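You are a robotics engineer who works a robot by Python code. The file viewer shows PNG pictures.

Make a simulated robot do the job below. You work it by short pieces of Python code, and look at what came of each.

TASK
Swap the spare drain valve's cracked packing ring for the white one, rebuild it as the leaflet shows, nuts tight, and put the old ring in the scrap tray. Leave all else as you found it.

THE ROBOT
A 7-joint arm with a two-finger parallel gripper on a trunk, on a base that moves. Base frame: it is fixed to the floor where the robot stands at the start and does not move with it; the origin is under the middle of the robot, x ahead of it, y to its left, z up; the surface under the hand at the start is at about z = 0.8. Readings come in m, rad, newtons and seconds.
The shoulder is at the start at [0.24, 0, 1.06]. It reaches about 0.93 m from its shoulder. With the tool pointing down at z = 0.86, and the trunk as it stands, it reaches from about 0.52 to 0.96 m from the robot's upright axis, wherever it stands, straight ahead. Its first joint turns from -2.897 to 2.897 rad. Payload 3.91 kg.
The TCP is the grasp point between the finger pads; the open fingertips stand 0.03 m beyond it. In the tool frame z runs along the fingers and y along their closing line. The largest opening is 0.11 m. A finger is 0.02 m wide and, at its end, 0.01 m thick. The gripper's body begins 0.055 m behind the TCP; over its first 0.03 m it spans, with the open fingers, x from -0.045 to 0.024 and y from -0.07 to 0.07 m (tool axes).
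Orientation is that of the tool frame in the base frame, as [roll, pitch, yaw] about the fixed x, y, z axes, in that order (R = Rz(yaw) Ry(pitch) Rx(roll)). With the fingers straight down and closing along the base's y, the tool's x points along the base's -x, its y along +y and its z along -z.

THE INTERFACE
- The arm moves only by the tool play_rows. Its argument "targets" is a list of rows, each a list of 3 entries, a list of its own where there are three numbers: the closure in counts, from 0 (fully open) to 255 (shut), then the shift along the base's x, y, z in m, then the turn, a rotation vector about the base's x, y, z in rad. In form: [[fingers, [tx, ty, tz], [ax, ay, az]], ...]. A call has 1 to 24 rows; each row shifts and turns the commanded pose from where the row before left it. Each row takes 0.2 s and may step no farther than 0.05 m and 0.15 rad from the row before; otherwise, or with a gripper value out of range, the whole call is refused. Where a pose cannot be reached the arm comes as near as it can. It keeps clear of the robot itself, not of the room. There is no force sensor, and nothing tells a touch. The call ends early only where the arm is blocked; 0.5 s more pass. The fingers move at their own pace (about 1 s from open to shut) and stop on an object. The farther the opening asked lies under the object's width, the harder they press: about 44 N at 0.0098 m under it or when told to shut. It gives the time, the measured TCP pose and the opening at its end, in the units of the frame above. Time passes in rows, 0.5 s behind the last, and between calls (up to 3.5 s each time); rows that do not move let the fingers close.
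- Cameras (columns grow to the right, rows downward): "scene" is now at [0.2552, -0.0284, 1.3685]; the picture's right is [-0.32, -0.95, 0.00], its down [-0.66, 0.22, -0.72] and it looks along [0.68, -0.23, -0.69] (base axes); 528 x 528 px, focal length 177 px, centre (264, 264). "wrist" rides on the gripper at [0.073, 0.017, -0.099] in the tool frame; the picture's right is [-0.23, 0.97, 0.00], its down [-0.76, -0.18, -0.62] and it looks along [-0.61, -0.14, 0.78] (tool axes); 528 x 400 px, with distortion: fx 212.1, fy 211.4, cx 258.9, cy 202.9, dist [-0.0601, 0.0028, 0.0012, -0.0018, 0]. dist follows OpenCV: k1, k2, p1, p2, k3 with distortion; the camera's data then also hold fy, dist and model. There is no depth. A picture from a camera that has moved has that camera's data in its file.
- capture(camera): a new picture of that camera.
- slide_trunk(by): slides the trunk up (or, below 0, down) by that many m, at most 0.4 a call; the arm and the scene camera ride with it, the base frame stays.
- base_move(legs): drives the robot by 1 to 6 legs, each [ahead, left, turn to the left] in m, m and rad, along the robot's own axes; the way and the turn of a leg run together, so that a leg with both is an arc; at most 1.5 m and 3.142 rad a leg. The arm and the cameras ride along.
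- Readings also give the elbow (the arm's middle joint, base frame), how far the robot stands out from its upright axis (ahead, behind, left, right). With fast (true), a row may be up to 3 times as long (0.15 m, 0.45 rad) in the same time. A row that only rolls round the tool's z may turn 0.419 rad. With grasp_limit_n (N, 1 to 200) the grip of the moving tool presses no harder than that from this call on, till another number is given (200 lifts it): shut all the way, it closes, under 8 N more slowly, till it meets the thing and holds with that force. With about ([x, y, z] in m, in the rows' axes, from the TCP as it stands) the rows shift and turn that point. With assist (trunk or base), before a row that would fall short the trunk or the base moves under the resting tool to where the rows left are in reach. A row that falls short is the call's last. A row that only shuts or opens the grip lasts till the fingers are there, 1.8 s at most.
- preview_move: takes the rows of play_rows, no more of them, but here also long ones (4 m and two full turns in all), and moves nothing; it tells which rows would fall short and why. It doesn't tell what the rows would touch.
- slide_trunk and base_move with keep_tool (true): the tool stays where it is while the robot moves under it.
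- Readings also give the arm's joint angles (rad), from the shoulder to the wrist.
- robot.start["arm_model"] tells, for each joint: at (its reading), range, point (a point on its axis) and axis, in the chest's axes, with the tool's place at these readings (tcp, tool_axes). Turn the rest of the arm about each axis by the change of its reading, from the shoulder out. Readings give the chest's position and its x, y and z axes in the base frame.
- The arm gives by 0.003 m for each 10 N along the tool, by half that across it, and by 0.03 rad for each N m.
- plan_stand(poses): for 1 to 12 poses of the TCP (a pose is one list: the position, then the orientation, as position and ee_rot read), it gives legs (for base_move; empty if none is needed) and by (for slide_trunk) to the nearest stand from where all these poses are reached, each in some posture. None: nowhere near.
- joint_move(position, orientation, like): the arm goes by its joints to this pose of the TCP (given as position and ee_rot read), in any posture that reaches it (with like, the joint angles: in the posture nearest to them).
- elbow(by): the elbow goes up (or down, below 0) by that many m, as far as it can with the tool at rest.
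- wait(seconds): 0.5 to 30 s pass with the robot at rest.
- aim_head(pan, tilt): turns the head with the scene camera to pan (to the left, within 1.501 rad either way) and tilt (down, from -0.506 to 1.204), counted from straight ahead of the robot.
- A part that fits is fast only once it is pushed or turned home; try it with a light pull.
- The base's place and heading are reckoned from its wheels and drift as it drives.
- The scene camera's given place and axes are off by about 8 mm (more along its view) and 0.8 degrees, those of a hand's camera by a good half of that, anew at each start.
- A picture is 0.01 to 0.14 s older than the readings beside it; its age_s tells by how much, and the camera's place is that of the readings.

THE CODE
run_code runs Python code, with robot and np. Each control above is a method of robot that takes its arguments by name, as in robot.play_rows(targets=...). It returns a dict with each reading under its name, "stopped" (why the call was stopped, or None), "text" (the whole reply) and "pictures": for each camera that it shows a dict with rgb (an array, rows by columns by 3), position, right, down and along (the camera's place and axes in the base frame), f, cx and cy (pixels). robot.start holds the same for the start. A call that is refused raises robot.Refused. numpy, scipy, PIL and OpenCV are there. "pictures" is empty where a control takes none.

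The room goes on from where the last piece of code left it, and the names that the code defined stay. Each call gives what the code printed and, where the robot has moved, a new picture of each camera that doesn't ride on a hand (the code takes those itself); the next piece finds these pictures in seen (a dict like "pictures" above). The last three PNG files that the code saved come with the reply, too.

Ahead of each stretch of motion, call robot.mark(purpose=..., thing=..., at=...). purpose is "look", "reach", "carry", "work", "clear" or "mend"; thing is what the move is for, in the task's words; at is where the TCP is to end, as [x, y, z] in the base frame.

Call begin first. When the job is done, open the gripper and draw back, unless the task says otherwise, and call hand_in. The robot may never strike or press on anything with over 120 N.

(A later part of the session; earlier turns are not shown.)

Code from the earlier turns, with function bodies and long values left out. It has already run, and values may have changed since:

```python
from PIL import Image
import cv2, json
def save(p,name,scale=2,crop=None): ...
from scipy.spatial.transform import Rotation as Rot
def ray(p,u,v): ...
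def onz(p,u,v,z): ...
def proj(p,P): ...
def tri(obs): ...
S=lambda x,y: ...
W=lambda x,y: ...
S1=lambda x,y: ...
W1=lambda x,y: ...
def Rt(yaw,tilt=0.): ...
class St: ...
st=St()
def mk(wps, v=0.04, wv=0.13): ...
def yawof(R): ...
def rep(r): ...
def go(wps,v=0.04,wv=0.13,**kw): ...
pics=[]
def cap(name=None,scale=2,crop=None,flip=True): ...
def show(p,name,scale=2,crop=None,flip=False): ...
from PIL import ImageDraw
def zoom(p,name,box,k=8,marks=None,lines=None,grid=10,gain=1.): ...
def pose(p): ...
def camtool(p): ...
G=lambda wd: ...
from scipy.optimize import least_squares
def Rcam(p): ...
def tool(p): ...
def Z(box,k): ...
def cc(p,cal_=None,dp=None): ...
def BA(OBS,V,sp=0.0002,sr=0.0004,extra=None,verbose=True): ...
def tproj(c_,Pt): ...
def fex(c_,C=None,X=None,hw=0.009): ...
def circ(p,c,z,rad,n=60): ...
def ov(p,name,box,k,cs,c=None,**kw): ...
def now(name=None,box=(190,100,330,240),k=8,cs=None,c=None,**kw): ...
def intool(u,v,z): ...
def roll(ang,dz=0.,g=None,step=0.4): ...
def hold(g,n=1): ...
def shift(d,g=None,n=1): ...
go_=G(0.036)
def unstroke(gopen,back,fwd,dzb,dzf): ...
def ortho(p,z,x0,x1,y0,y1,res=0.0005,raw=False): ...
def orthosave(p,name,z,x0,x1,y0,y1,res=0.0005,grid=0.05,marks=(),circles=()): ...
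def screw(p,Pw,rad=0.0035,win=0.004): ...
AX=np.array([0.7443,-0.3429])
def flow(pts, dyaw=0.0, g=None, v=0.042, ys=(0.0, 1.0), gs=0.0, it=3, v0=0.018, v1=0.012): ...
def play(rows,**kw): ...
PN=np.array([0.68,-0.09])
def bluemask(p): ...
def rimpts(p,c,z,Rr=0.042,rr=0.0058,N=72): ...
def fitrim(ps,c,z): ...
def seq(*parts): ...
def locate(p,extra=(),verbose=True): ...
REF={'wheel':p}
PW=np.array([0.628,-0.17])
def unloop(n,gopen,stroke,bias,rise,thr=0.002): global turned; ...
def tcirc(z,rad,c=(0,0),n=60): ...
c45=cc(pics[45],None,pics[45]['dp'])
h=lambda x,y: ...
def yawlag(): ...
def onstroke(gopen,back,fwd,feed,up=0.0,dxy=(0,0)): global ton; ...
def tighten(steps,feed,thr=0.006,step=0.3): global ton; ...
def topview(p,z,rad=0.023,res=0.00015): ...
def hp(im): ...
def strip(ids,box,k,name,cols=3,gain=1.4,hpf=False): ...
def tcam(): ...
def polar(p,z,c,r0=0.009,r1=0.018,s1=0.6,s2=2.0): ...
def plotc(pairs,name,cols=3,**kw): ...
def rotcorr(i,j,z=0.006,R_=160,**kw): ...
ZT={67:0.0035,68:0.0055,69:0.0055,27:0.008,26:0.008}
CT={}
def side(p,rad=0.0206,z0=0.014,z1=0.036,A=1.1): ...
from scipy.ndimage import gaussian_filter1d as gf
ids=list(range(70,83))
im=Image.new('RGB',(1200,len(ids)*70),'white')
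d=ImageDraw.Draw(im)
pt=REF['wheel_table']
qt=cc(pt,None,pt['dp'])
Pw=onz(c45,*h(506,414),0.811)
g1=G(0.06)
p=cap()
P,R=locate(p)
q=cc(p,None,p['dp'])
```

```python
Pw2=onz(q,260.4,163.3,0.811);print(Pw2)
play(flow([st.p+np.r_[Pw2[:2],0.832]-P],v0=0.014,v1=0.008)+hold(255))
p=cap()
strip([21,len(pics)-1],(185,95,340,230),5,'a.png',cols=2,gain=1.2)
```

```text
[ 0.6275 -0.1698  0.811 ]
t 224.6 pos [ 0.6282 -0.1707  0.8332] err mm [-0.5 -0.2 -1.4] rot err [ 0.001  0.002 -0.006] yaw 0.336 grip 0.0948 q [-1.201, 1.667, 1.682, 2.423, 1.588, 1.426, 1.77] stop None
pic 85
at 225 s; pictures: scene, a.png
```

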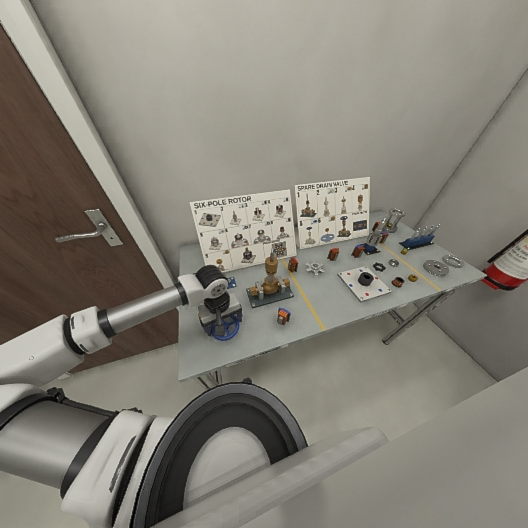

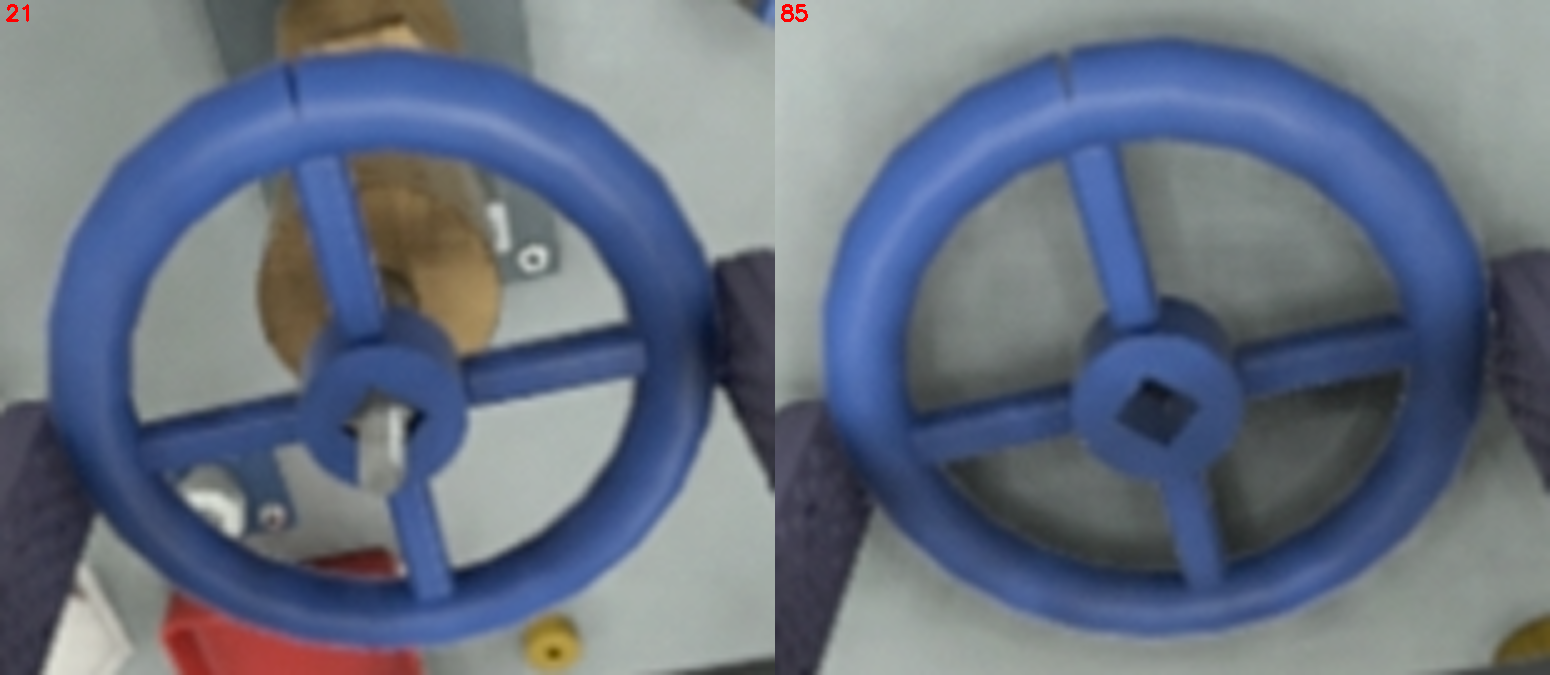

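```python
def wheel_in_tool(p,x0=(0,0,0.027,0,0)):
    q=tcam();m=bluemask(p).astype(np.float32);m=cv2.GaussianBlur(m,(0,0),0.6);RR=[]
    for t in np.linspace(0,2*np.pi,144,endpoint=False):
        e=np.array([np.cos(t),np.sin(t),0])
        for sg in(1,-1):
            ds=np.linspace(0,0.013,105)
            uv=proj(q,np.array(x0[:3])+np.outer(0.0416+sg*ds,e)).astype(np.float32)
            vals=cv2.remap(m,uv[None,:,0],uv[None,:,1],cv2.INTER_LINEAR)[0]
            if vals[:16].min()<0.15 or abs(vals[-16:]).max()>0.04: continue
            RR.append(ray(q,*uv[np.argmax(vals<0.10)]))
    t=np.linspace(0,2*np.pi,1440)
    def res(x):
        C=Rot.from_rotvec([x[3],x[4],0]).apply(np.c_[0.0416*np.cos(t),0.0416*np.sin(t),t*0])+x[:3]
        return [(np.linalg.norm(np.cross(C-o,d),axis=1).min()-x[5])*1000 for o,d in RR]
    s_=least_squares(res,[*x0,0.0058],loss='soft_l1',f_scale=0.3,x_scale=[.001]*3+[.01,.01,.001]);print(len(RR),np.round(s_.x*1000,2),np.std(s_.fun));return s_.x
for i in (21,22,23,85): wheel_in_tool(pics[i])
# spoke angle via ortho in the tool frame
def wheel_ortho(p,x,res=0.0002,h_=0.05):
    xs=np.arange(-h_,h_,res);XX,YY=np.meshgrid(xs,xs,indexing='ij')
    uv=proj(tcam(),np.c_[XX.ravel()+x[0],YY.ravel()+x[1],np.full(XX.size,x[2])]).astype(np.float32).reshape(*XX.shape,2)
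    return cv2.remap(p['rgb'],uv[...,0],uv[...,1],cv2.INTER_CUBIC)
def spoke_ang(p,x):
    m=bluemask(p).astype(np.float32);out=[]
    for k in range(4):
        th=k*np.pi/2+np.linspace(-0.35,0.35,141);rs=np.linspace(0.021,0.031,11)
        Pt=np.stack([x[0]+np.outer(rs,np.cos(th)),x[1]+np.outer(rs,np.sin(th)),np.full((11,141),x[2])],-1)
        uv=proj(tcam(),Pt.reshape(-1,3)).astype(np.float32).reshape(11,141,2)
        v=np.clip(cv2.remap(m,uv[...,0],uv[...,1],cv2.INTER_LINEAR),0.03,0.15).mean(0)-0.03
        out.append((v*th).sum()/v.sum()-k*np.pi/2)
    return np.array(out),np.mean(out)
for i in (22,23,85):
    x=wheel_in_tool(pics[i]);print(i,spoke_ang(pics[i],x))
```

```text
168 [-0.07 -0.08 26.54 -0.88 -6.27  5.89] 0.22094380880947584
164 [-0.04 -0.06 26.46 -5.12 -2.75  5.88] 0.23680460026683717
227 [-0.06 -0.15 26.63  2.63  6.2   6.02] 0.20309536708052922
226 [ 0.7  -0.15 28.35 -0.41  6.86  6.04] 0.19717904494684288
164 [-0.04 -0.06 26.46 -5.12 -2.75  5.88] 0.23680460026683717
22 (array([-0.006 , -0.0015, -0.0097,  0.0629]), np.float64(0.011407249433903845))
227 [-0.06 -0.15 26.63  2.63  6.2   6.02] 0.20309536708052922
23 (array([-0.0115,  0.0081,  0.0016, -0.0157]), np.float64(-0.004354380393178193))
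226 [ 0.7  -0.15 28.35 -0.41  6.86  6.04] 0.19717904494684288
85 (array([-0.0161,  0.0146, -0.0034, -0.0167]), np.float64(-0.005404751907029291))
at 225 s; pictures: none, as the robot has not moved
```

```python
robot.mark(purpose='carry',thing='handwheel',at=[*AX,1.038])
hover=np.array([0.7432,-0.3412,1.075])
play(flow([np.r_[st.p[:2],1.03],[0.655,-0.21,1.115],np.r_[hover[:2],1.115],hover],dyaw=1.746-st.yaw,ys=(0.2,0.9),v0=0.010,v1=0.008,v=0.036))
p=cap();P,R=locate(p);x=wheel_in_tool(p);print('hole',P+R.apply(x[:3]),yawof(R),yawof(pics[21]['R']))
q=cc(p,None,p['dp'])
zoom(p,'a.png',(225,115,300,200),11,lines=[circ(q,AX,1.004,.0055),circ(q,AX,0.98,.02)],gain=1.3)
```

```text
t 228.2 pos [ 0.7418 -0.3418  1.0722] err mm [-1.4 -0.6 -2.8] rot err [-0.     0.002 -0.008] yaw 1.738 grip 0.0948 q [-0.581, 1.997, 1.306, 1.836, 1.086, 1.695, 0.244] stop None
pic 86
  located 4 [ 0.7436 -0.3429  1.0728] d [ 1.4932 -2.009  -0.0227 -0.3076 -1.3582  2.4948] tilt [0.0028 0.0022 0.    ] resid 0.21252220927198096
161 [ 0.64 -0.07 28.03 -7.81 -0.64  5.84] 0.2598175948334008
hole [ 0.7437 -0.3434  1.0448] 1.7391787257544478 1.7415731665225402
at 228 s; pictures: scene, a.png
```

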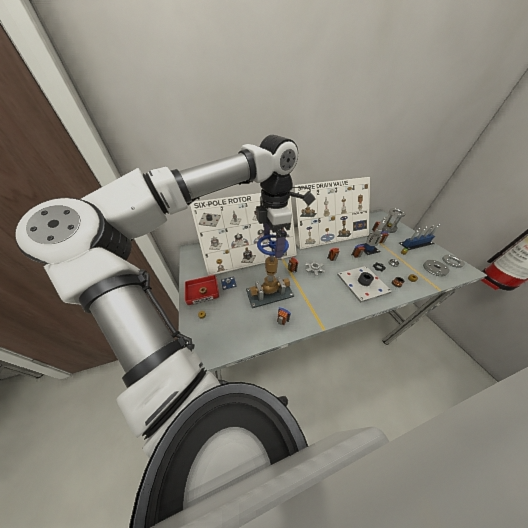

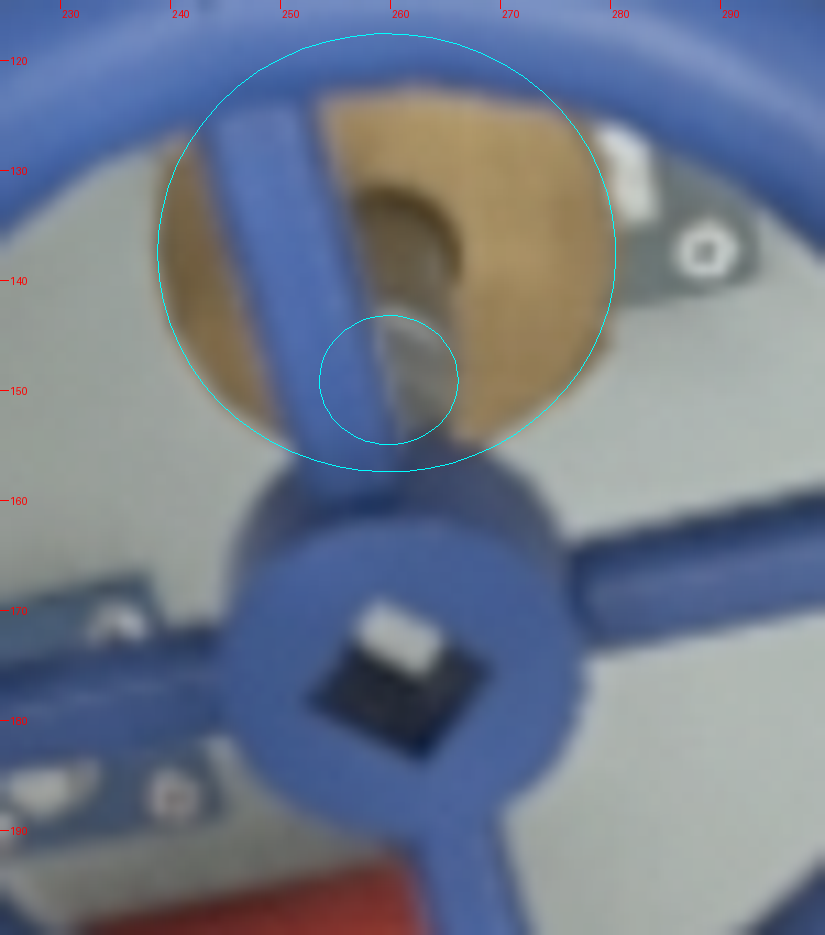

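```python
play(shift([0.0003,0.0007,-0.006])+shift([0,0,-0.014],n=3))
p=cap();P,R=locate(p);x=wheel_in_tool(p);print('hole',P+R.apply(x[:3]),yawof(R))
q=cc(p,None,p['dp'])
zoom(p,'a.png',(240,155,282,197),20,lines=[circ(q,AX,1.030,.003)],gain=1.4)
```

```text
t 229.4 pos [ 0.7426 -0.3406  1.0517] err mm [-0.9 -0.1 -3.3] rot err [-0.     0.002 -0.008] yaw 1.738 grip 0.0948 q [-0.586, 1.974, 1.333, 1.866, 1.114, 1.665, 0.237] stop None
pic 87
  located 3 [ 0.7439 -0.3415  1.0524] d [ 1.2646 -0.2802 -0.2335 -0.3586 -0.7229  0.2911] tilt [0.0022 0.0007 0.    ] resid 0.09602864285045598
158 [ 0.6  -0.1  28.32 -9.45 -7.44  5.88] 0.2868313646174195
hole [ 0.7441 -0.342   1.024 ] 1.7364518167737746
at 229 s; pictures: scene, a.png
```

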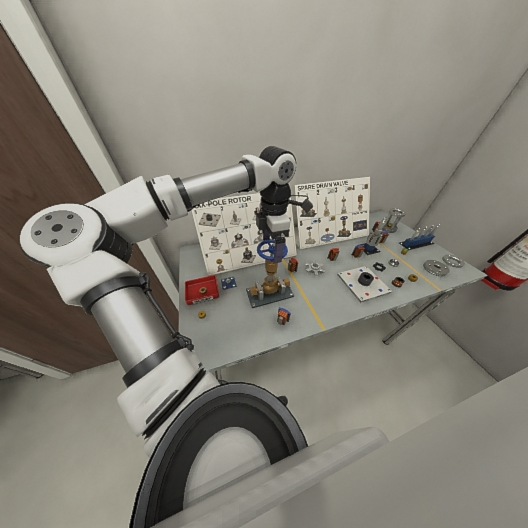

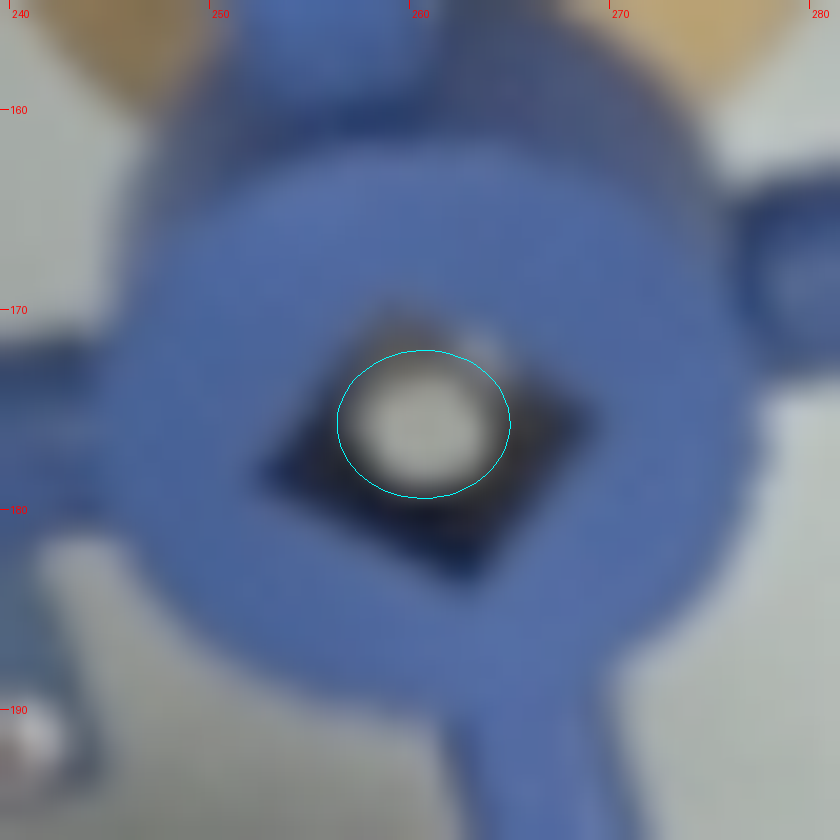

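```python
play(shift([0.0002,-0.0008,-0.001])+shift([0,0,-0.006],n=3))
lag=st.r['position'][2]-st.p[2];print(lag)
if lag<-0.001:
    play(shift([0,0,1.0385-st.p[2]],n=3))
p=cap();P,R=locate(p);x=wheel_in_tool(p);print('hole',P+R.apply(x[:3]),yawof(R))
strip([21,len(pics)-1],(225,140,300,205),10,'a.png',cols=2,gain=1.3)
```

```text
t 230.6 pos [ 0.7434 -0.3401  1.0456] err mm [-0.3  1.2 -2.4] rot err [-0.001  0.004 -0.008] yaw 1.738 grip 0.0948 q [-0.586, 1.965, 1.344, 1.876, 1.122, 1.655, 0.234] stop None
-0.002400000000000402
t 231.5 pos [ 0.7439 -0.3404  1.0374] err mm [ 0.2  0.9 -1.1] rot err [-0.     0.002 -0.008] yaw 1.738 grip 0.0948 q [-0.586, 1.957, 1.356, 1.887, 1.134, 1.642, 0.229] stop None
pic 88
  located 4 [ 0.744  -0.3421  1.0384] d [ 0.6158 -1.059   0.3084 -1.3184 -0.0395  0.8324] tilt [0.0013 0.0008 0.    ] resid 0.2365334788773623
165 [ 0.6  -0.12 28.26 -5.7  -7.49  5.87] 0.21928998544255154
hole [ 0.7442 -0.3426  1.0101] 1.7373525368665739
at 232 s; pictures: scene, a.png
```

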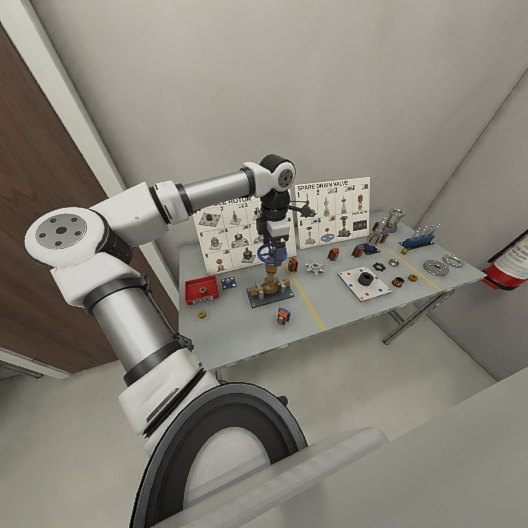

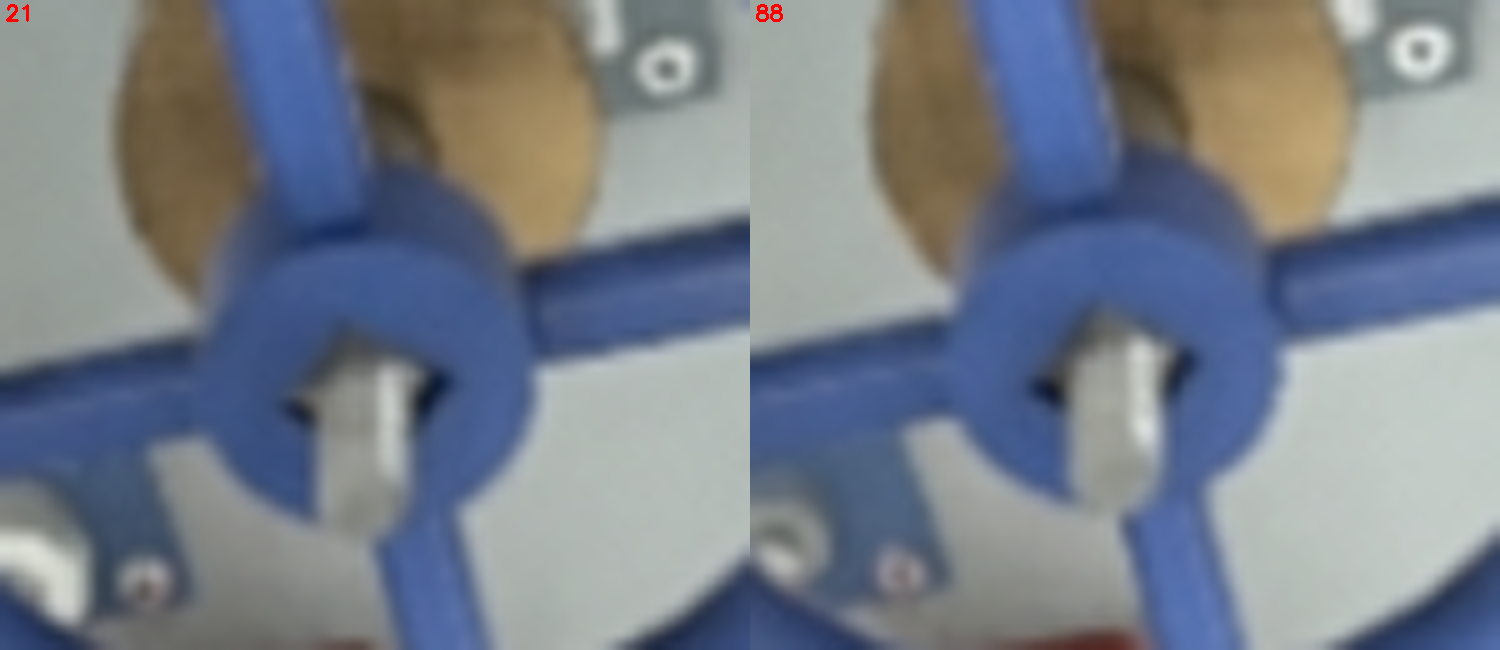

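```python
play(shift([0,0,-0.002],n=2))
p=cap();P,R=locate(p);x=wheel_in_tool(p);print('hole',P+R.apply(x[:3]))
Pn=onz(c45,*h(346,361),0.813);print(Pn, onz(cc(pics[17]),261,159,0.813))
robot.mark(purpose='clear',thing='handwheel',at=[*AX,1.075])
play(shift([0,0,0.003],g=0)+hold(0)+shift([0,0,0.012],g=0)+shift([0,0,0.02],g=0))
p=cap();P,R=locate(p);q=cc(p,None,p['dp'])
zoom(p,'b.png',(190,80,335,215),6,lines=[circ(q,AX,1.0106,.0475),circ(q,AX,1.0165,.012)])
robot.mark(purpose='reach',thing='wheel nut',at=[*PN,0.831])
play(flow([np.r_[AX,1.11],[0.70,-0.18,1.085],np.r_[PN,0.95],np.r_[PN,0.852]],dyaw=3.32-st.yaw,g=G(0.042),gs=0.35,ys=(0.05,0.85),v0=0.03))
p=cap();P,R=locate(p);q=cc(p,None,p['dp'])
zoom(p,'a.png',(220,120,305,205),10,lines=[circ(q,PN,0.813,.012),circ(q,PN,0.799,.012)],gain=1.3)
```

```text
t 232.0 pos [ 0.7439 -0.3403  1.0374] err mm [0.2 1.  0.9] rot err [-0.002  0.    -0.008] yaw 1.738 grip 0.0948 q [-0.588, 1.957, 1.356, 1.888, 1.136, 1.641, 0.229] stop None
pic 89
  located 3 [ 0.7442 -0.3422  1.0383] d [ 0.8453 -1.2123  0.1695 -0.6576 -0.3629  0.2606] tilt [ 0.001  -0.0005 -0.    ] resid 0.06877986933744751
165 [ 0.6  -0.11 28.25 -4.28 -7.29  5.88] 0.21851730791837662
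hole [ 0.7444 -0.3428  1.01  ]
[ 0.6823 -0.0926  0.813 ] [ 0.6816 -0.0904  0.813 ]
t 233.3 pos [ 0.7432 -0.3414  1.0686] err mm [-0.5 -0.1 -2.9] rot err [-0.003  0.    -0.01 ] yaw 1.736 grip 0.1098 q [-0.583, 1.993, 1.309, 1.841, 1.093, 1.688, 0.243] stop None
pic 90
  located 3 [ 0.744  -0.3429  1.069 ] d [ 0.4667 -0.2305  0.1524 -0.4927 -0.4583  0.4516] tilt [-0.0009 -0.0007  0.    ] resid 0.1367790378891982
t 236.6 pos [ 0.679  -0.0897  0.8488] err mm [-1.   0.3 -3.2] rot err [ 0.001  0.    -0.006] yaw -2.970 grip 0.042 q [-1.272, 1.749, 1.681, 2.201, 1.491, 1.377, -0.902] stop None
pic 91
  located 0 [ 0.679  -0.0894  0.8491] d [-0.0339 -0.2922 -0.2885  0.      0.      0.    ] tilt [-0.0002  0.001   0.    ] resid None
at 237 s; pictures: scene, b.png, a.png
```

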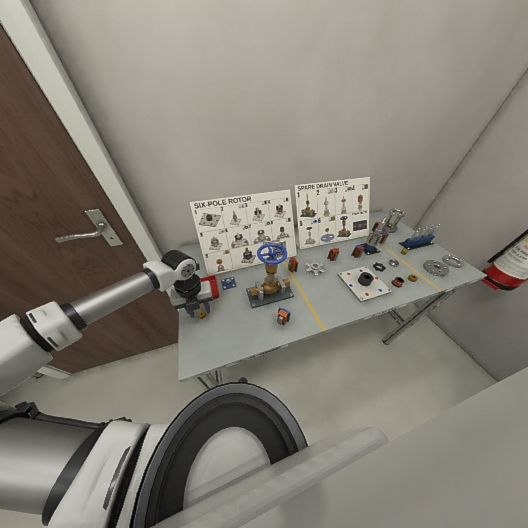

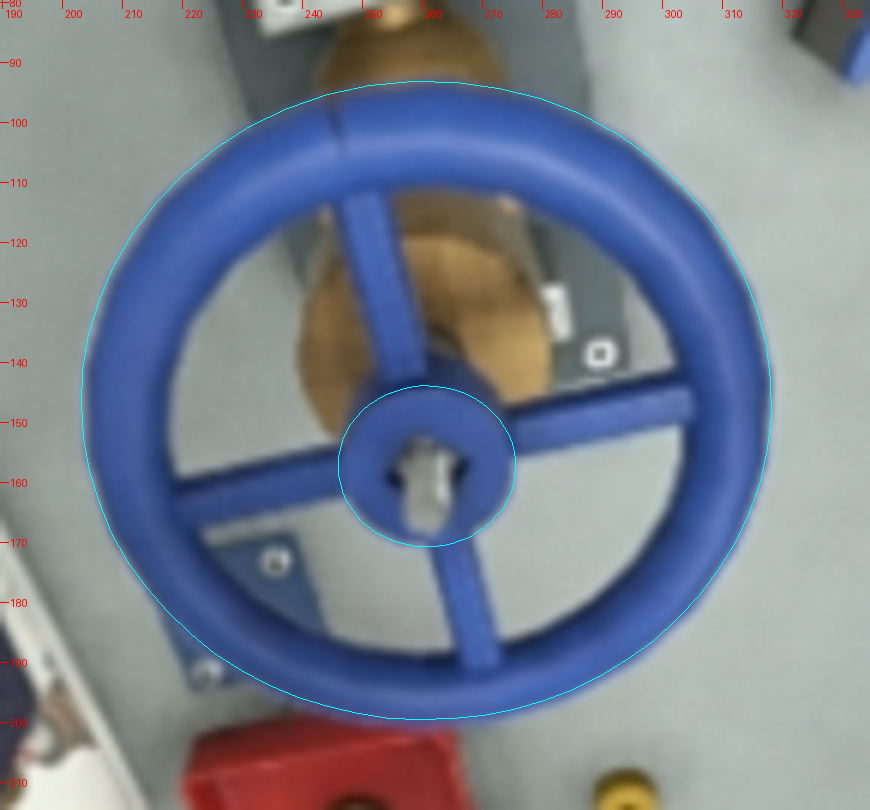

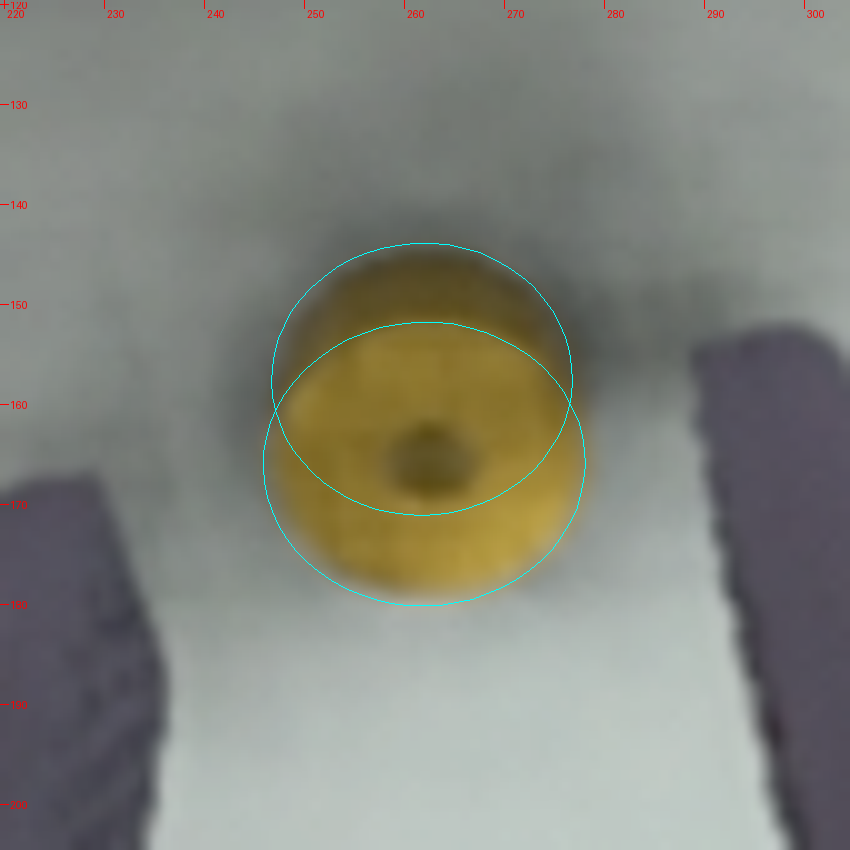

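```python
Pn2=onz(q,262.7,165.8,0.8125);print(Pn2)
play(flow([st.p+np.r_[Pn2[:2],0.8312]-P],v0=0.012,v1=0.008,g=G(0.038))+hold(255))
p=cap();strip([16,len(pics)-1],(230,145,295,205),10,'b.png',cols=2,gain=1.3)
assert 0.021<st.r['grip_width']<0.026
robot.mark(purpose='carry',thing='wheel nut',at=[*AX,1.053])
hover=np.array([0.7436,-0.3430,1.070])
play(flow([np.r_[st.p[:2],0.98],[0.70,-0.18,1.105],np.r_[hover[:2],1.11],hover],dyaw=4.75-st.yaw,ys=(0.15,0.9),v0=0.012,v1=0.008))
p=cap();P,R=locate(p);x=wheel_in_tool(p,(0,0,0.057,0,0))
for i in (9,10,12,13): wheel_in_tool(pics[i],(0,0,0.042,0,0))
q=cc(p,None,p['dp'])
zoom(p,'a.png',(225,120,300,205),11,lines=[circ(q,AX,1.0165,.012),tcirc(0.0185,.012),tcirc(0.0185,.0033)],gain=1.3)
```

```text
[ 0.6804 -0.0906  0.8125]
t 238.1 pos [ 0.6803 -0.0914  0.8324] err mm [-1.  -0.2 -1.7] rot err [ 0.001  0.    -0.006] yaw -2.970 grip 0.0237 q [-1.257, 1.728, 1.721, 2.197, 1.529, 1.358, -0.916] stop None
pic 92
t 241.6 pos [ 0.744  -0.3432  1.0675] err mm [ 0.4 -0.2 -2.5] rot err [ 0.005  0.001 -0.004] yaw -1.538 grip 0.0236 q [-0.588, 2.051, 1.353, 1.838, 1.054, 1.639, -2.744] stop None
pic 93
  located 3 [ 0.7446 -0.3436  1.0683] d [ 0.6082 -0.4641 -0.5124 -0.4746 -0.5737  0.7597] tilt [ 0.0046 -0.0009 -0.    ] resid 0.1356552451132984
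132 [ 0.55 -0.59 57.87 -9.41 -2.2   5.96] 0.23292900273416162
118 [-0.74 -0.31 39.85 -9.37 -4.13  5.87] 0.23033483422234002
134 [-0.76 -0.35 41.43 -4.3   6.39  5.85] 0.19041360574638727
132 [-1.48 -0.35 42.28 -9.37  5.78  5.89] 0.2052197431797323
130 [-0.78  0.2  45.52 -4.6   3.08  5.86] 0.22036225639417795
at 242 s; pictures: scene, b.png, a.png
```

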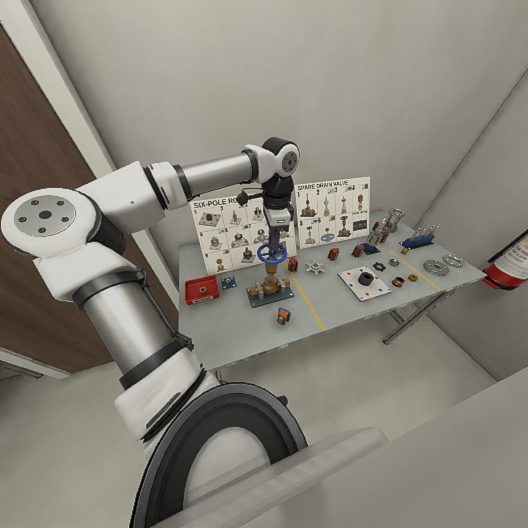

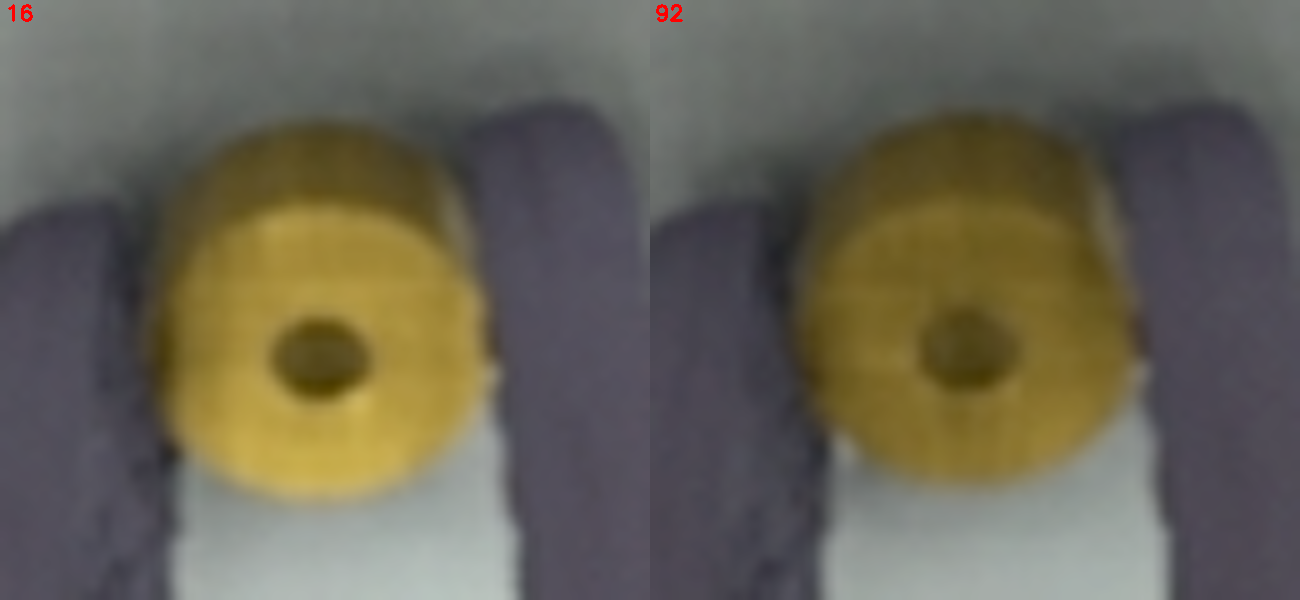

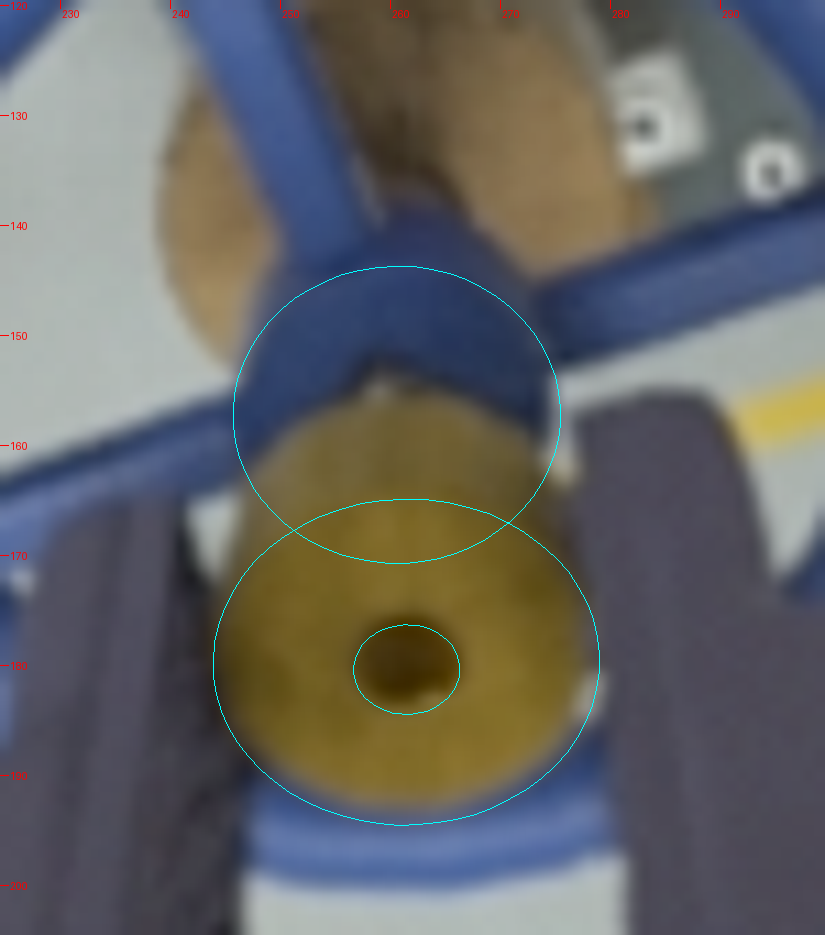

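```python
def nutfit(p,z):
    a=p['rgb'].astype(np.float32);g=a.sum(2)
    sub=cv2.resize(g[168:192,249:274],None,fx=10,fy=10,interpolation=cv2.INTER_CUBIC)
    ring=np.median(sub);m=np.clip((ring*0.85-sub)/(ring*0.15),0,1);yy,xx=np.mgrid[:240,:250];m*=np.hypot(xx-125,(yy-120)*1.2)<65
    u,v=249+((m*xx).sum()/m.sum()+.5)/10-.5,168+((m*yy).sum()/m.sum()+.5)/10-.5
    return round(u,2),round(v,2),intool(u,v,z)*1000
for i,z in((13,0.018),(14,0.018),(16,0.018),(92,0.0195),(93,0.0195)): print(i,nutfit(pics[i],z),tool(pics[i])[0],pics[i]['r']['position'])
for i,uv,zw,up in((9,(261.4,180.8),0.03985,0.0018),(10,(261.6,180.4),0.04143,0.0027),(12,(261.8,181.3),0.04228,0.0036)):
    z=zw-(1.0305+up-1.0100);print(i,z,intool(*uv,z)*1000)
print(intool(261.4,179.4,0.0195)*1000,intool(261.4,179.4,0.0185)*1000)
```

```text
13 (np.float64(261.27), np.float64(180.5), array([ 0.3317, -0.0957, 18.    ])) [ 0.7421 -0.3425  1.0562] [0.7425, -0.3429, 1.0557]
14 (np.float64(261.61), np.float64(180.37), array([ 0.3801,  0.1565, 18.    ])) [ 0.679  -0.0897  0.8379] [0.6793, -0.0904, 0.8376]
16 (np.float64(261.59), np.float64(180.41), array([ 0.3565,  0.1317, 18.    ])) [ 0.6798 -0.0911  0.8305] [0.6801, -0.0896, 0.8309]
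92 (np.float64(261.14), np.float64(179.51), array([ 0.1975, -0.2011, 19.5   ])) [ 0.6802 -0.0923  0.832 ] [0.6803, -0.0914, 0.8324]
93 (np.float64(261.28), np.float64(179.39), array([ 0.2712, -0.0894, 19.5   ])) [ 0.744  -0.3431  1.0688] [0.744, -0.3432, 1.0675]
9 0.01755000000000001 [ 0.3591 -0.0012 17.55  ]
10 0.018230000000000114 [ 0.2161  0.1126 18.23  ]
12 0.018179999999999988 [-0.4957  0.0904 18.18  ]
[ 0.2459 -0.0082 19.5   ] [ 0.866   0.1236 18.5   ]
at 242 s; pictures: none, as the robot has not moved
```

```python
play(shift([-0.0003,0.0012,-0.004],n=2))
p=cap();P,R=locate(p);x=wheel_in_tool(p,(0,0,0.054,0,0))
```

```text
t 242.3 pos [ 0.7425 -0.3423  1.0651] err mm [-0.8 -0.5 -0.9] rot err [ 0.005 -0.001 -0.004] yaw -1.538 grip 0.0236 q [-0.593, 2.047, 1.354, 1.847, 1.056, 1.634, -2.744] stop None
pic 94
  located 3 [ 0.7438 -0.3422  1.0652] d [ 1.1723  0.3659 -0.2384  0.2267 -0.8782  1.3558] tilt [ 0.0047 -0.0012 -0.    ] resid 0.11993774084660913
131 [-0.81  0.14 54.77 -6.65  0.2   5.94] 0.22805663677184512
at 242 s; pictures: scene
```

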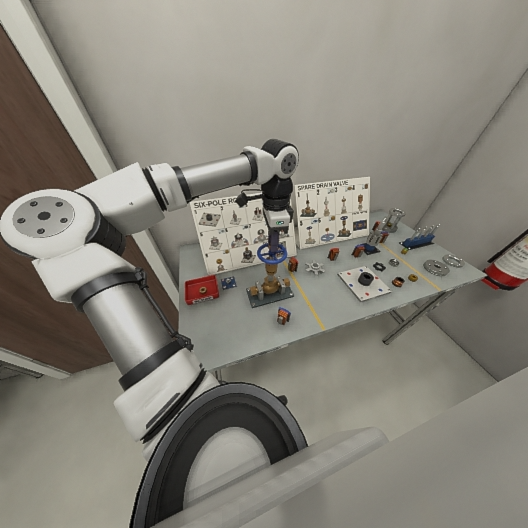

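```python
play(shift([0.0001,0,-0.0065],n=3))
p=cap();x=wheel_in_tool(p,(0,0,0.048,0,0))
if x[2]<0.0505:
    play(shift([0,0,1.054-st.p[2]],n=3))
    p=cap();x=wheel_in_tool(p,(0,0,0.044,0,0))
zoom(p,'a.png',(225,130,300,205),11,gain=1.4)
```

```text
t 243.1 pos [ 0.742  -0.343   1.0573] err mm [-1.4 -1.2 -2.2] rot err [ 0.005 -0.003 -0.006] yaw -1.540 grip 0.0236 q [-0.592, 2.023, 1.356, 1.864, 1.082, 1.63, -2.758] stop None
pic 95
132 [-0.63  0.21 46.9  -5.78  2.79  5.89] 0.21825883688332248
t 243.9 pos [ 0.7434 -0.3425  1.0538] err mm [-0.  -0.7 -0.2] rot err [ 0.003 -0.001 -0.006] yaw -1.540 grip 0.0236 q [-0.592, 2.019, 1.361, 1.866, 1.086, 1.625, -2.756] stop None
pic 96
130 [-0.44 -0.31 44.05 -3.21  3.54  5.84] 0.24029463483892352
at 244 s; pictures: scene, a.png
```

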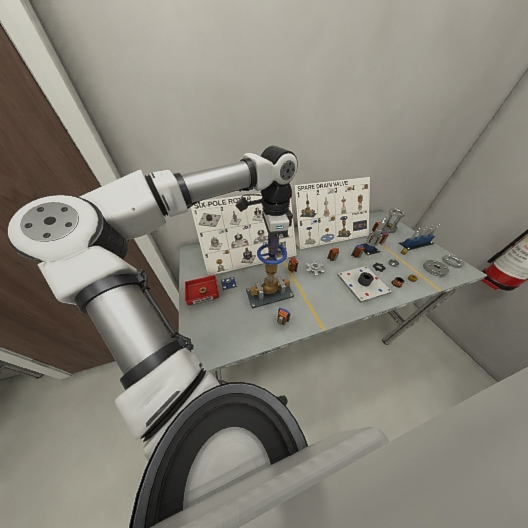

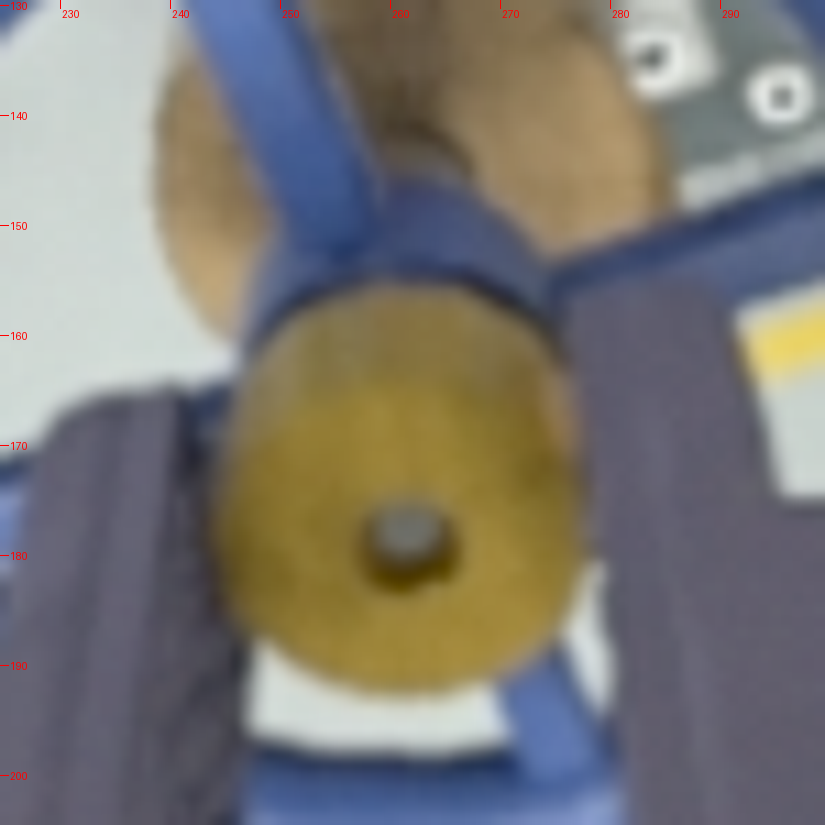

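```python
robot.mark(purpose='work',thing='wheel nut',at=[*AX,1.05])
play(roll(-1.2,-0.0002,step=0.2)+roll(-4.45,-0.0007,step=0.41));ton=5.65
p=cap();x=wheel_in_tool(p,(0,0,0.043,0,0));print(yawlag())
zoom(p,'a.png',(225,130,300,205),11,gain=1.4)
```

```text
t 248.0 pos [ 0.7428 -0.3434  1.0534] err mm [-0.6 -1.6  0.3] rot err [ 0.002 -0.002 -0.007] yaw -0.907 grip 0.0236 q [-0.529, 1.801, 1.216, 1.868, 1.239, 1.827, 2.805] stop None
pic 97
147 [-0.43 -0.08 43.44  5.96  3.31  5.92] 0.24650481708542402
-0.006592649896891075
at 248 s; pictures: scene, a.png
```

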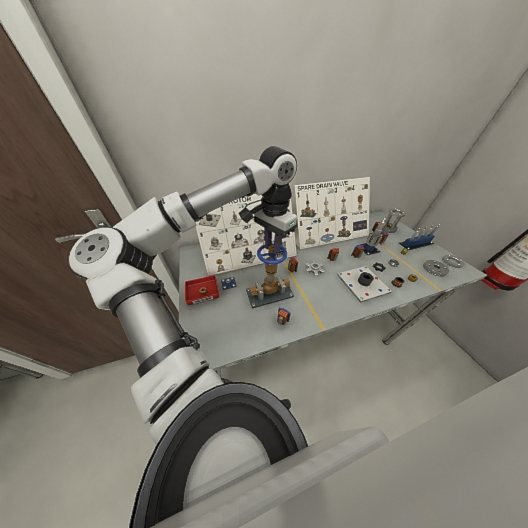

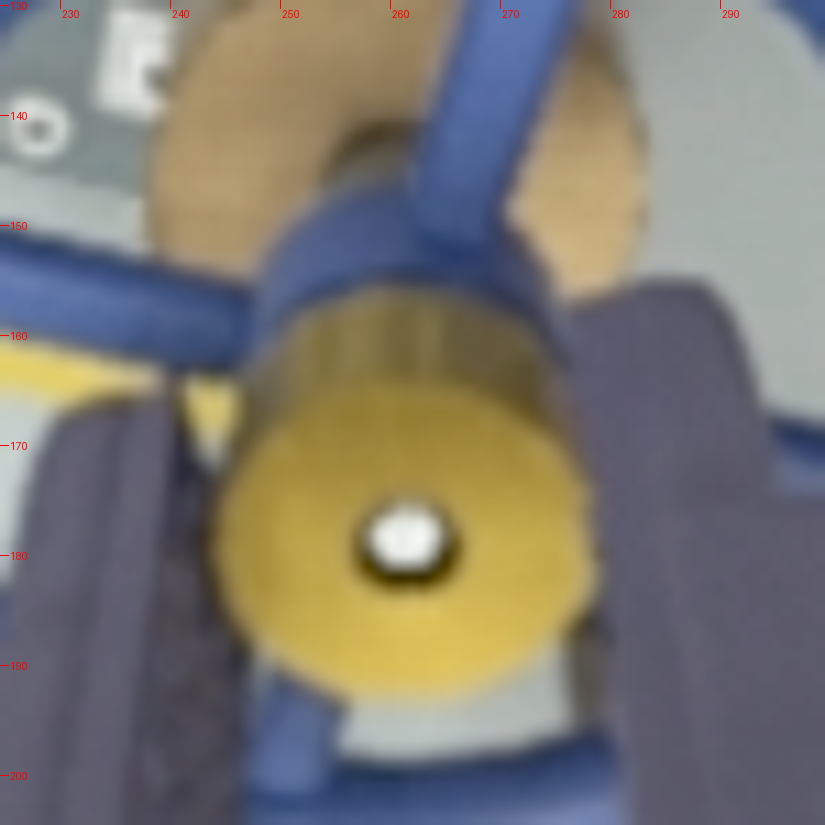

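```python
for k,(up,dxy) in enumerate(((0.001,(0,-0.0007)),(0.0005,(0,0)),(0.0005,(0,0)))):
    onstroke(go_,5.65,5.65,0.001,up=up,dxy=dxy)
    p=cap();x=wheel_in_tool(p,(0,0,0.041,0,0))
    if yawlag()>0.004:break
x=wheel_in_tool(pics[5],(0,0,0.040,0,0))
strip([5,len(pics)-1],(230,135,295,200),11,'a.png',cols=2,gain=1.4)
```

```text
t 252.0 pos [ 0.744  -0.3427  1.0525] err mm [ 0.6 -0.2 -1.6] rot err [ 0.    -0.004 -0.008] yaw -1.542 grip 0.0236 q [-0.585, 1.97, 1.33, 1.869, 1.119, 1.665, -2.773] stop None
t 255.3 pos [ 0.7429 -0.3429  1.0509] err mm [-0.5 -0.4 -2.3] rot err [ 0.002  0.002 -0.005] yaw -0.905 grip 0.0236 q [-0.536, 1.82, 1.239, 1.869, 1.223, 1.806, 2.812] stop None
ton 11.3 yawlag -0.004591761030497488
pic 98
150 [-0.96 -0.05 41.41  4.48  0.15  5.92] 0.2566422524754654
t 260.0 pos [ 0.7433 -0.3417  1.0504] err mm [-0.1  0.8 -3.3] rot err [-0.001 -0.005 -0.004] yaw -1.538 grip 0.0238 q [-0.588, 1.981, 1.344, 1.876, 1.115, 1.646, -2.775] stop None
t 263.3 pos [ 0.7437 -0.3423  1.0489] err mm [ 0.3  0.2 -3.9] rot err [ 0.003  0.001 -0.007] yaw -0.907 grip 0.0238 q [-0.539, 1.836, 1.246, 1.868, 1.215, 1.796, 2.817] stop None
ton 16.950000000000003 yawlag -0.006593537432722434
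pic 99
136 [-1.   -0.07 39.8   8.03  9.59  5.91] 0.24218022045498871
t 267.4 pos [ 0.7438 -0.3424  1.049 ] err mm [ 0.4  0.1 -4.3] rot err [-0.001 -0.003 -0.   ] yaw -1.534 grip 0.0237 q [-0.593, 2.005, 1.361, 1.876, 1.098, 1.621, -2.766] stop None
t 270.6 pos [ 0.7425 -0.3424  1.0478] err mm [-0.9  0.1 -4.6] rot err [ 0.001 -0.001 -0.007] yaw -0.907 grip 0.0237 q [-0.527, 1.798, 1.22, 1.873, 1.243, 1.827, 2.805] stop None
ton 22.6 yawlag -0.006592652196252605
pic 100
136 [-0.64 -0.07 38.91  9.12 13.77  5.91] 0.24498228056684043
158 [-0.34 -0.22 39.39  2.42 -2.29  5.83] 0.24700228141023314
at 271 s; pictures: scene, a.png
```

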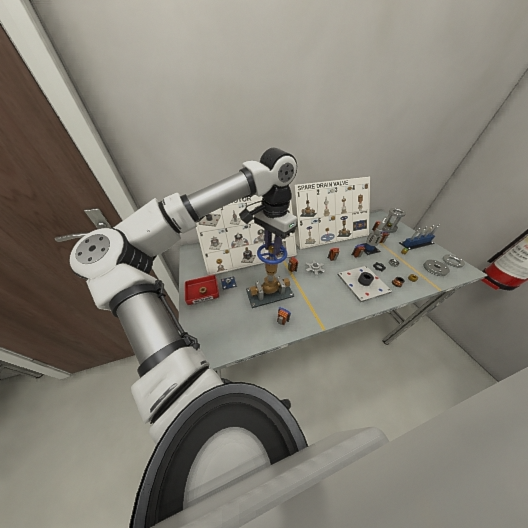

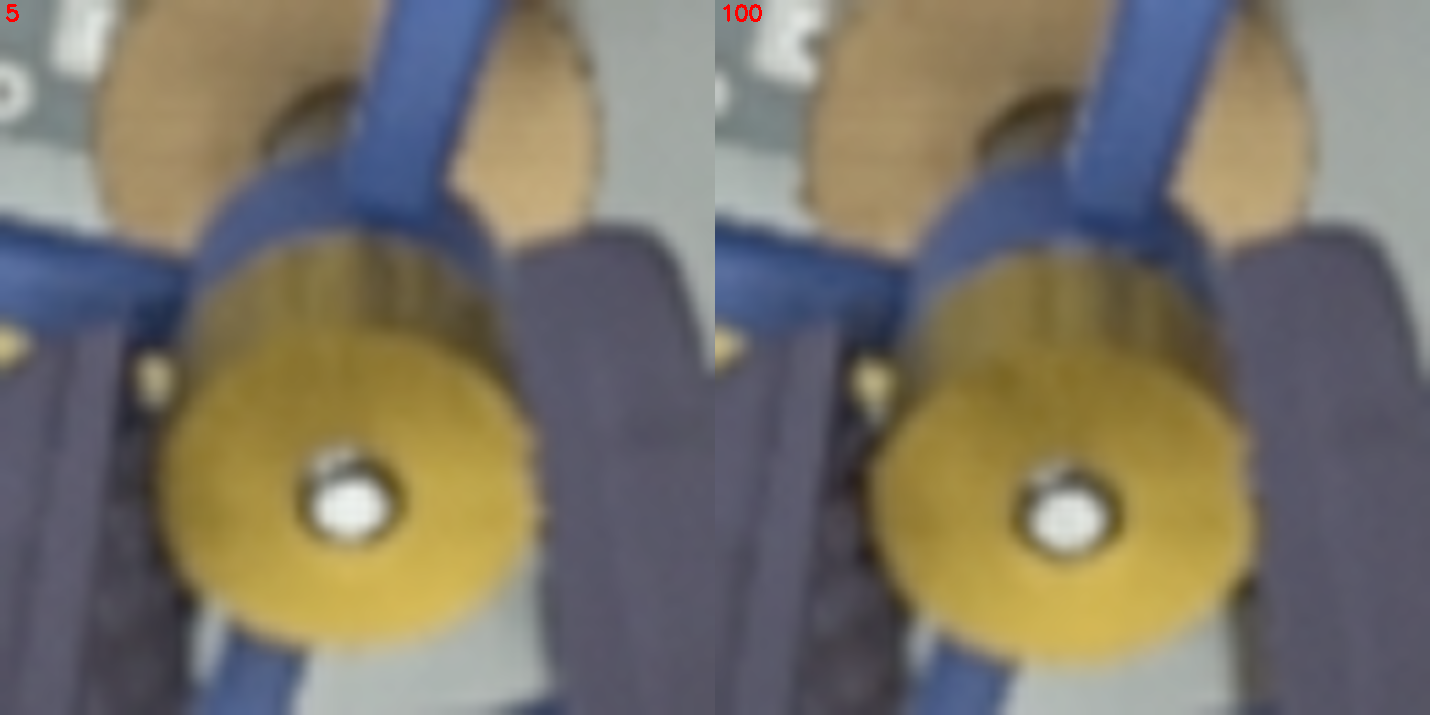

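```python
onstroke(go_,5.65,0,0,up=0.0005)
print(yawlag());n0=len(pics);cap()
for a in (1.8,0.6,0.6,0.4,0.4,0.4):
    t=tighten([a],0.001,thr=0.02,step=0.3 if a>1 else 0.2);cap()
    if t:break
strip(range(n0,len(pics)),(238,148,286,198),8,'a.png',cols=4,gain=1.4)
```

```text
t 275.2 pos [ 0.7426 -0.342   1.0478] err mm [-0.8  0.5 -5.1] rot err [ 0.002 -0.002 -0.001] yaw -1.535 grip 0.0238 q [-0.597, 2.021, 1.372, 1.873, 1.084, 1.611, -2.756] stop None
-0.001408938297206328
pic 101
t 276.9 pos [ 0.7445 -0.3429  1.0478] err mm [ 1.1 -0.4 -4.8] rot err [-0.004 -0.002 -0.012] yaw 2.938 grip 0.0238 q [-0.541, 1.824, 1.243, 1.874, 1.225, 1.792, -1.03] stop None
ton 24.40 lag -0.012
pic 102
t 277.8 pos [ 0.7444 -0.3432  1.0477] err mm [ 1.  -0.7 -4.8] rot err [-0.004 -0.002 -0.005] yaw 2.345 grip 0.0238 q [-0.552, 1.859, 1.264, 1.873, 1.199, 1.759, -0.424] stop None
ton 25.00 lag -0.005
pic 103
t 278.9 pos [ 0.742  -0.341   1.0486] err mm [-1.4  1.5 -3.8] rot err [-0.003  0.    -0.001] yaw 1.749 grip 0.0237 q [-0.55, 1.847, 1.258, 1.874, 1.208, 1.772, 0.169] stop None
ton 25.60 lag -0.001
pic 104
t 279.6 pos [ 0.7423 -0.3409  1.0488] err mm [-1.1  1.6 -3.6] rot err [-0.003  0.001 -0.002] yaw 1.348 grip 0.0238 q [-0.553, 1.861, 1.26, 1.869, 1.196, 1.765, 0.574] stop None
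ton 26.00 lag -0.002
pic 105
t 280.3 pos [ 0.7429 -0.3433  1.0485] err mm [-0.5 -0.8 -3.8] rot err [-0.007 -0.002  0.002] yaw 0.952 grip 0.0238 q [-0.555, 1.866, 1.267, 1.873, 1.192, 1.752, 0.974] stop None
ton 26.40 lag 0.002
pic 106
t 281.0 pos [ 0.7429 -0.3438  1.0491] err mm [-0.5 -1.3 -3.1] rot err [-0.001 -0.004  0.002] yaw 0.552 grip 0.0238 q [-0.553, 1.861, 1.269, 1.878, 1.197, 1.754, 1.368] stop None
ton 26.80 lag 0.002
pic 107
at 281 s; pictures: scene, a.png
```

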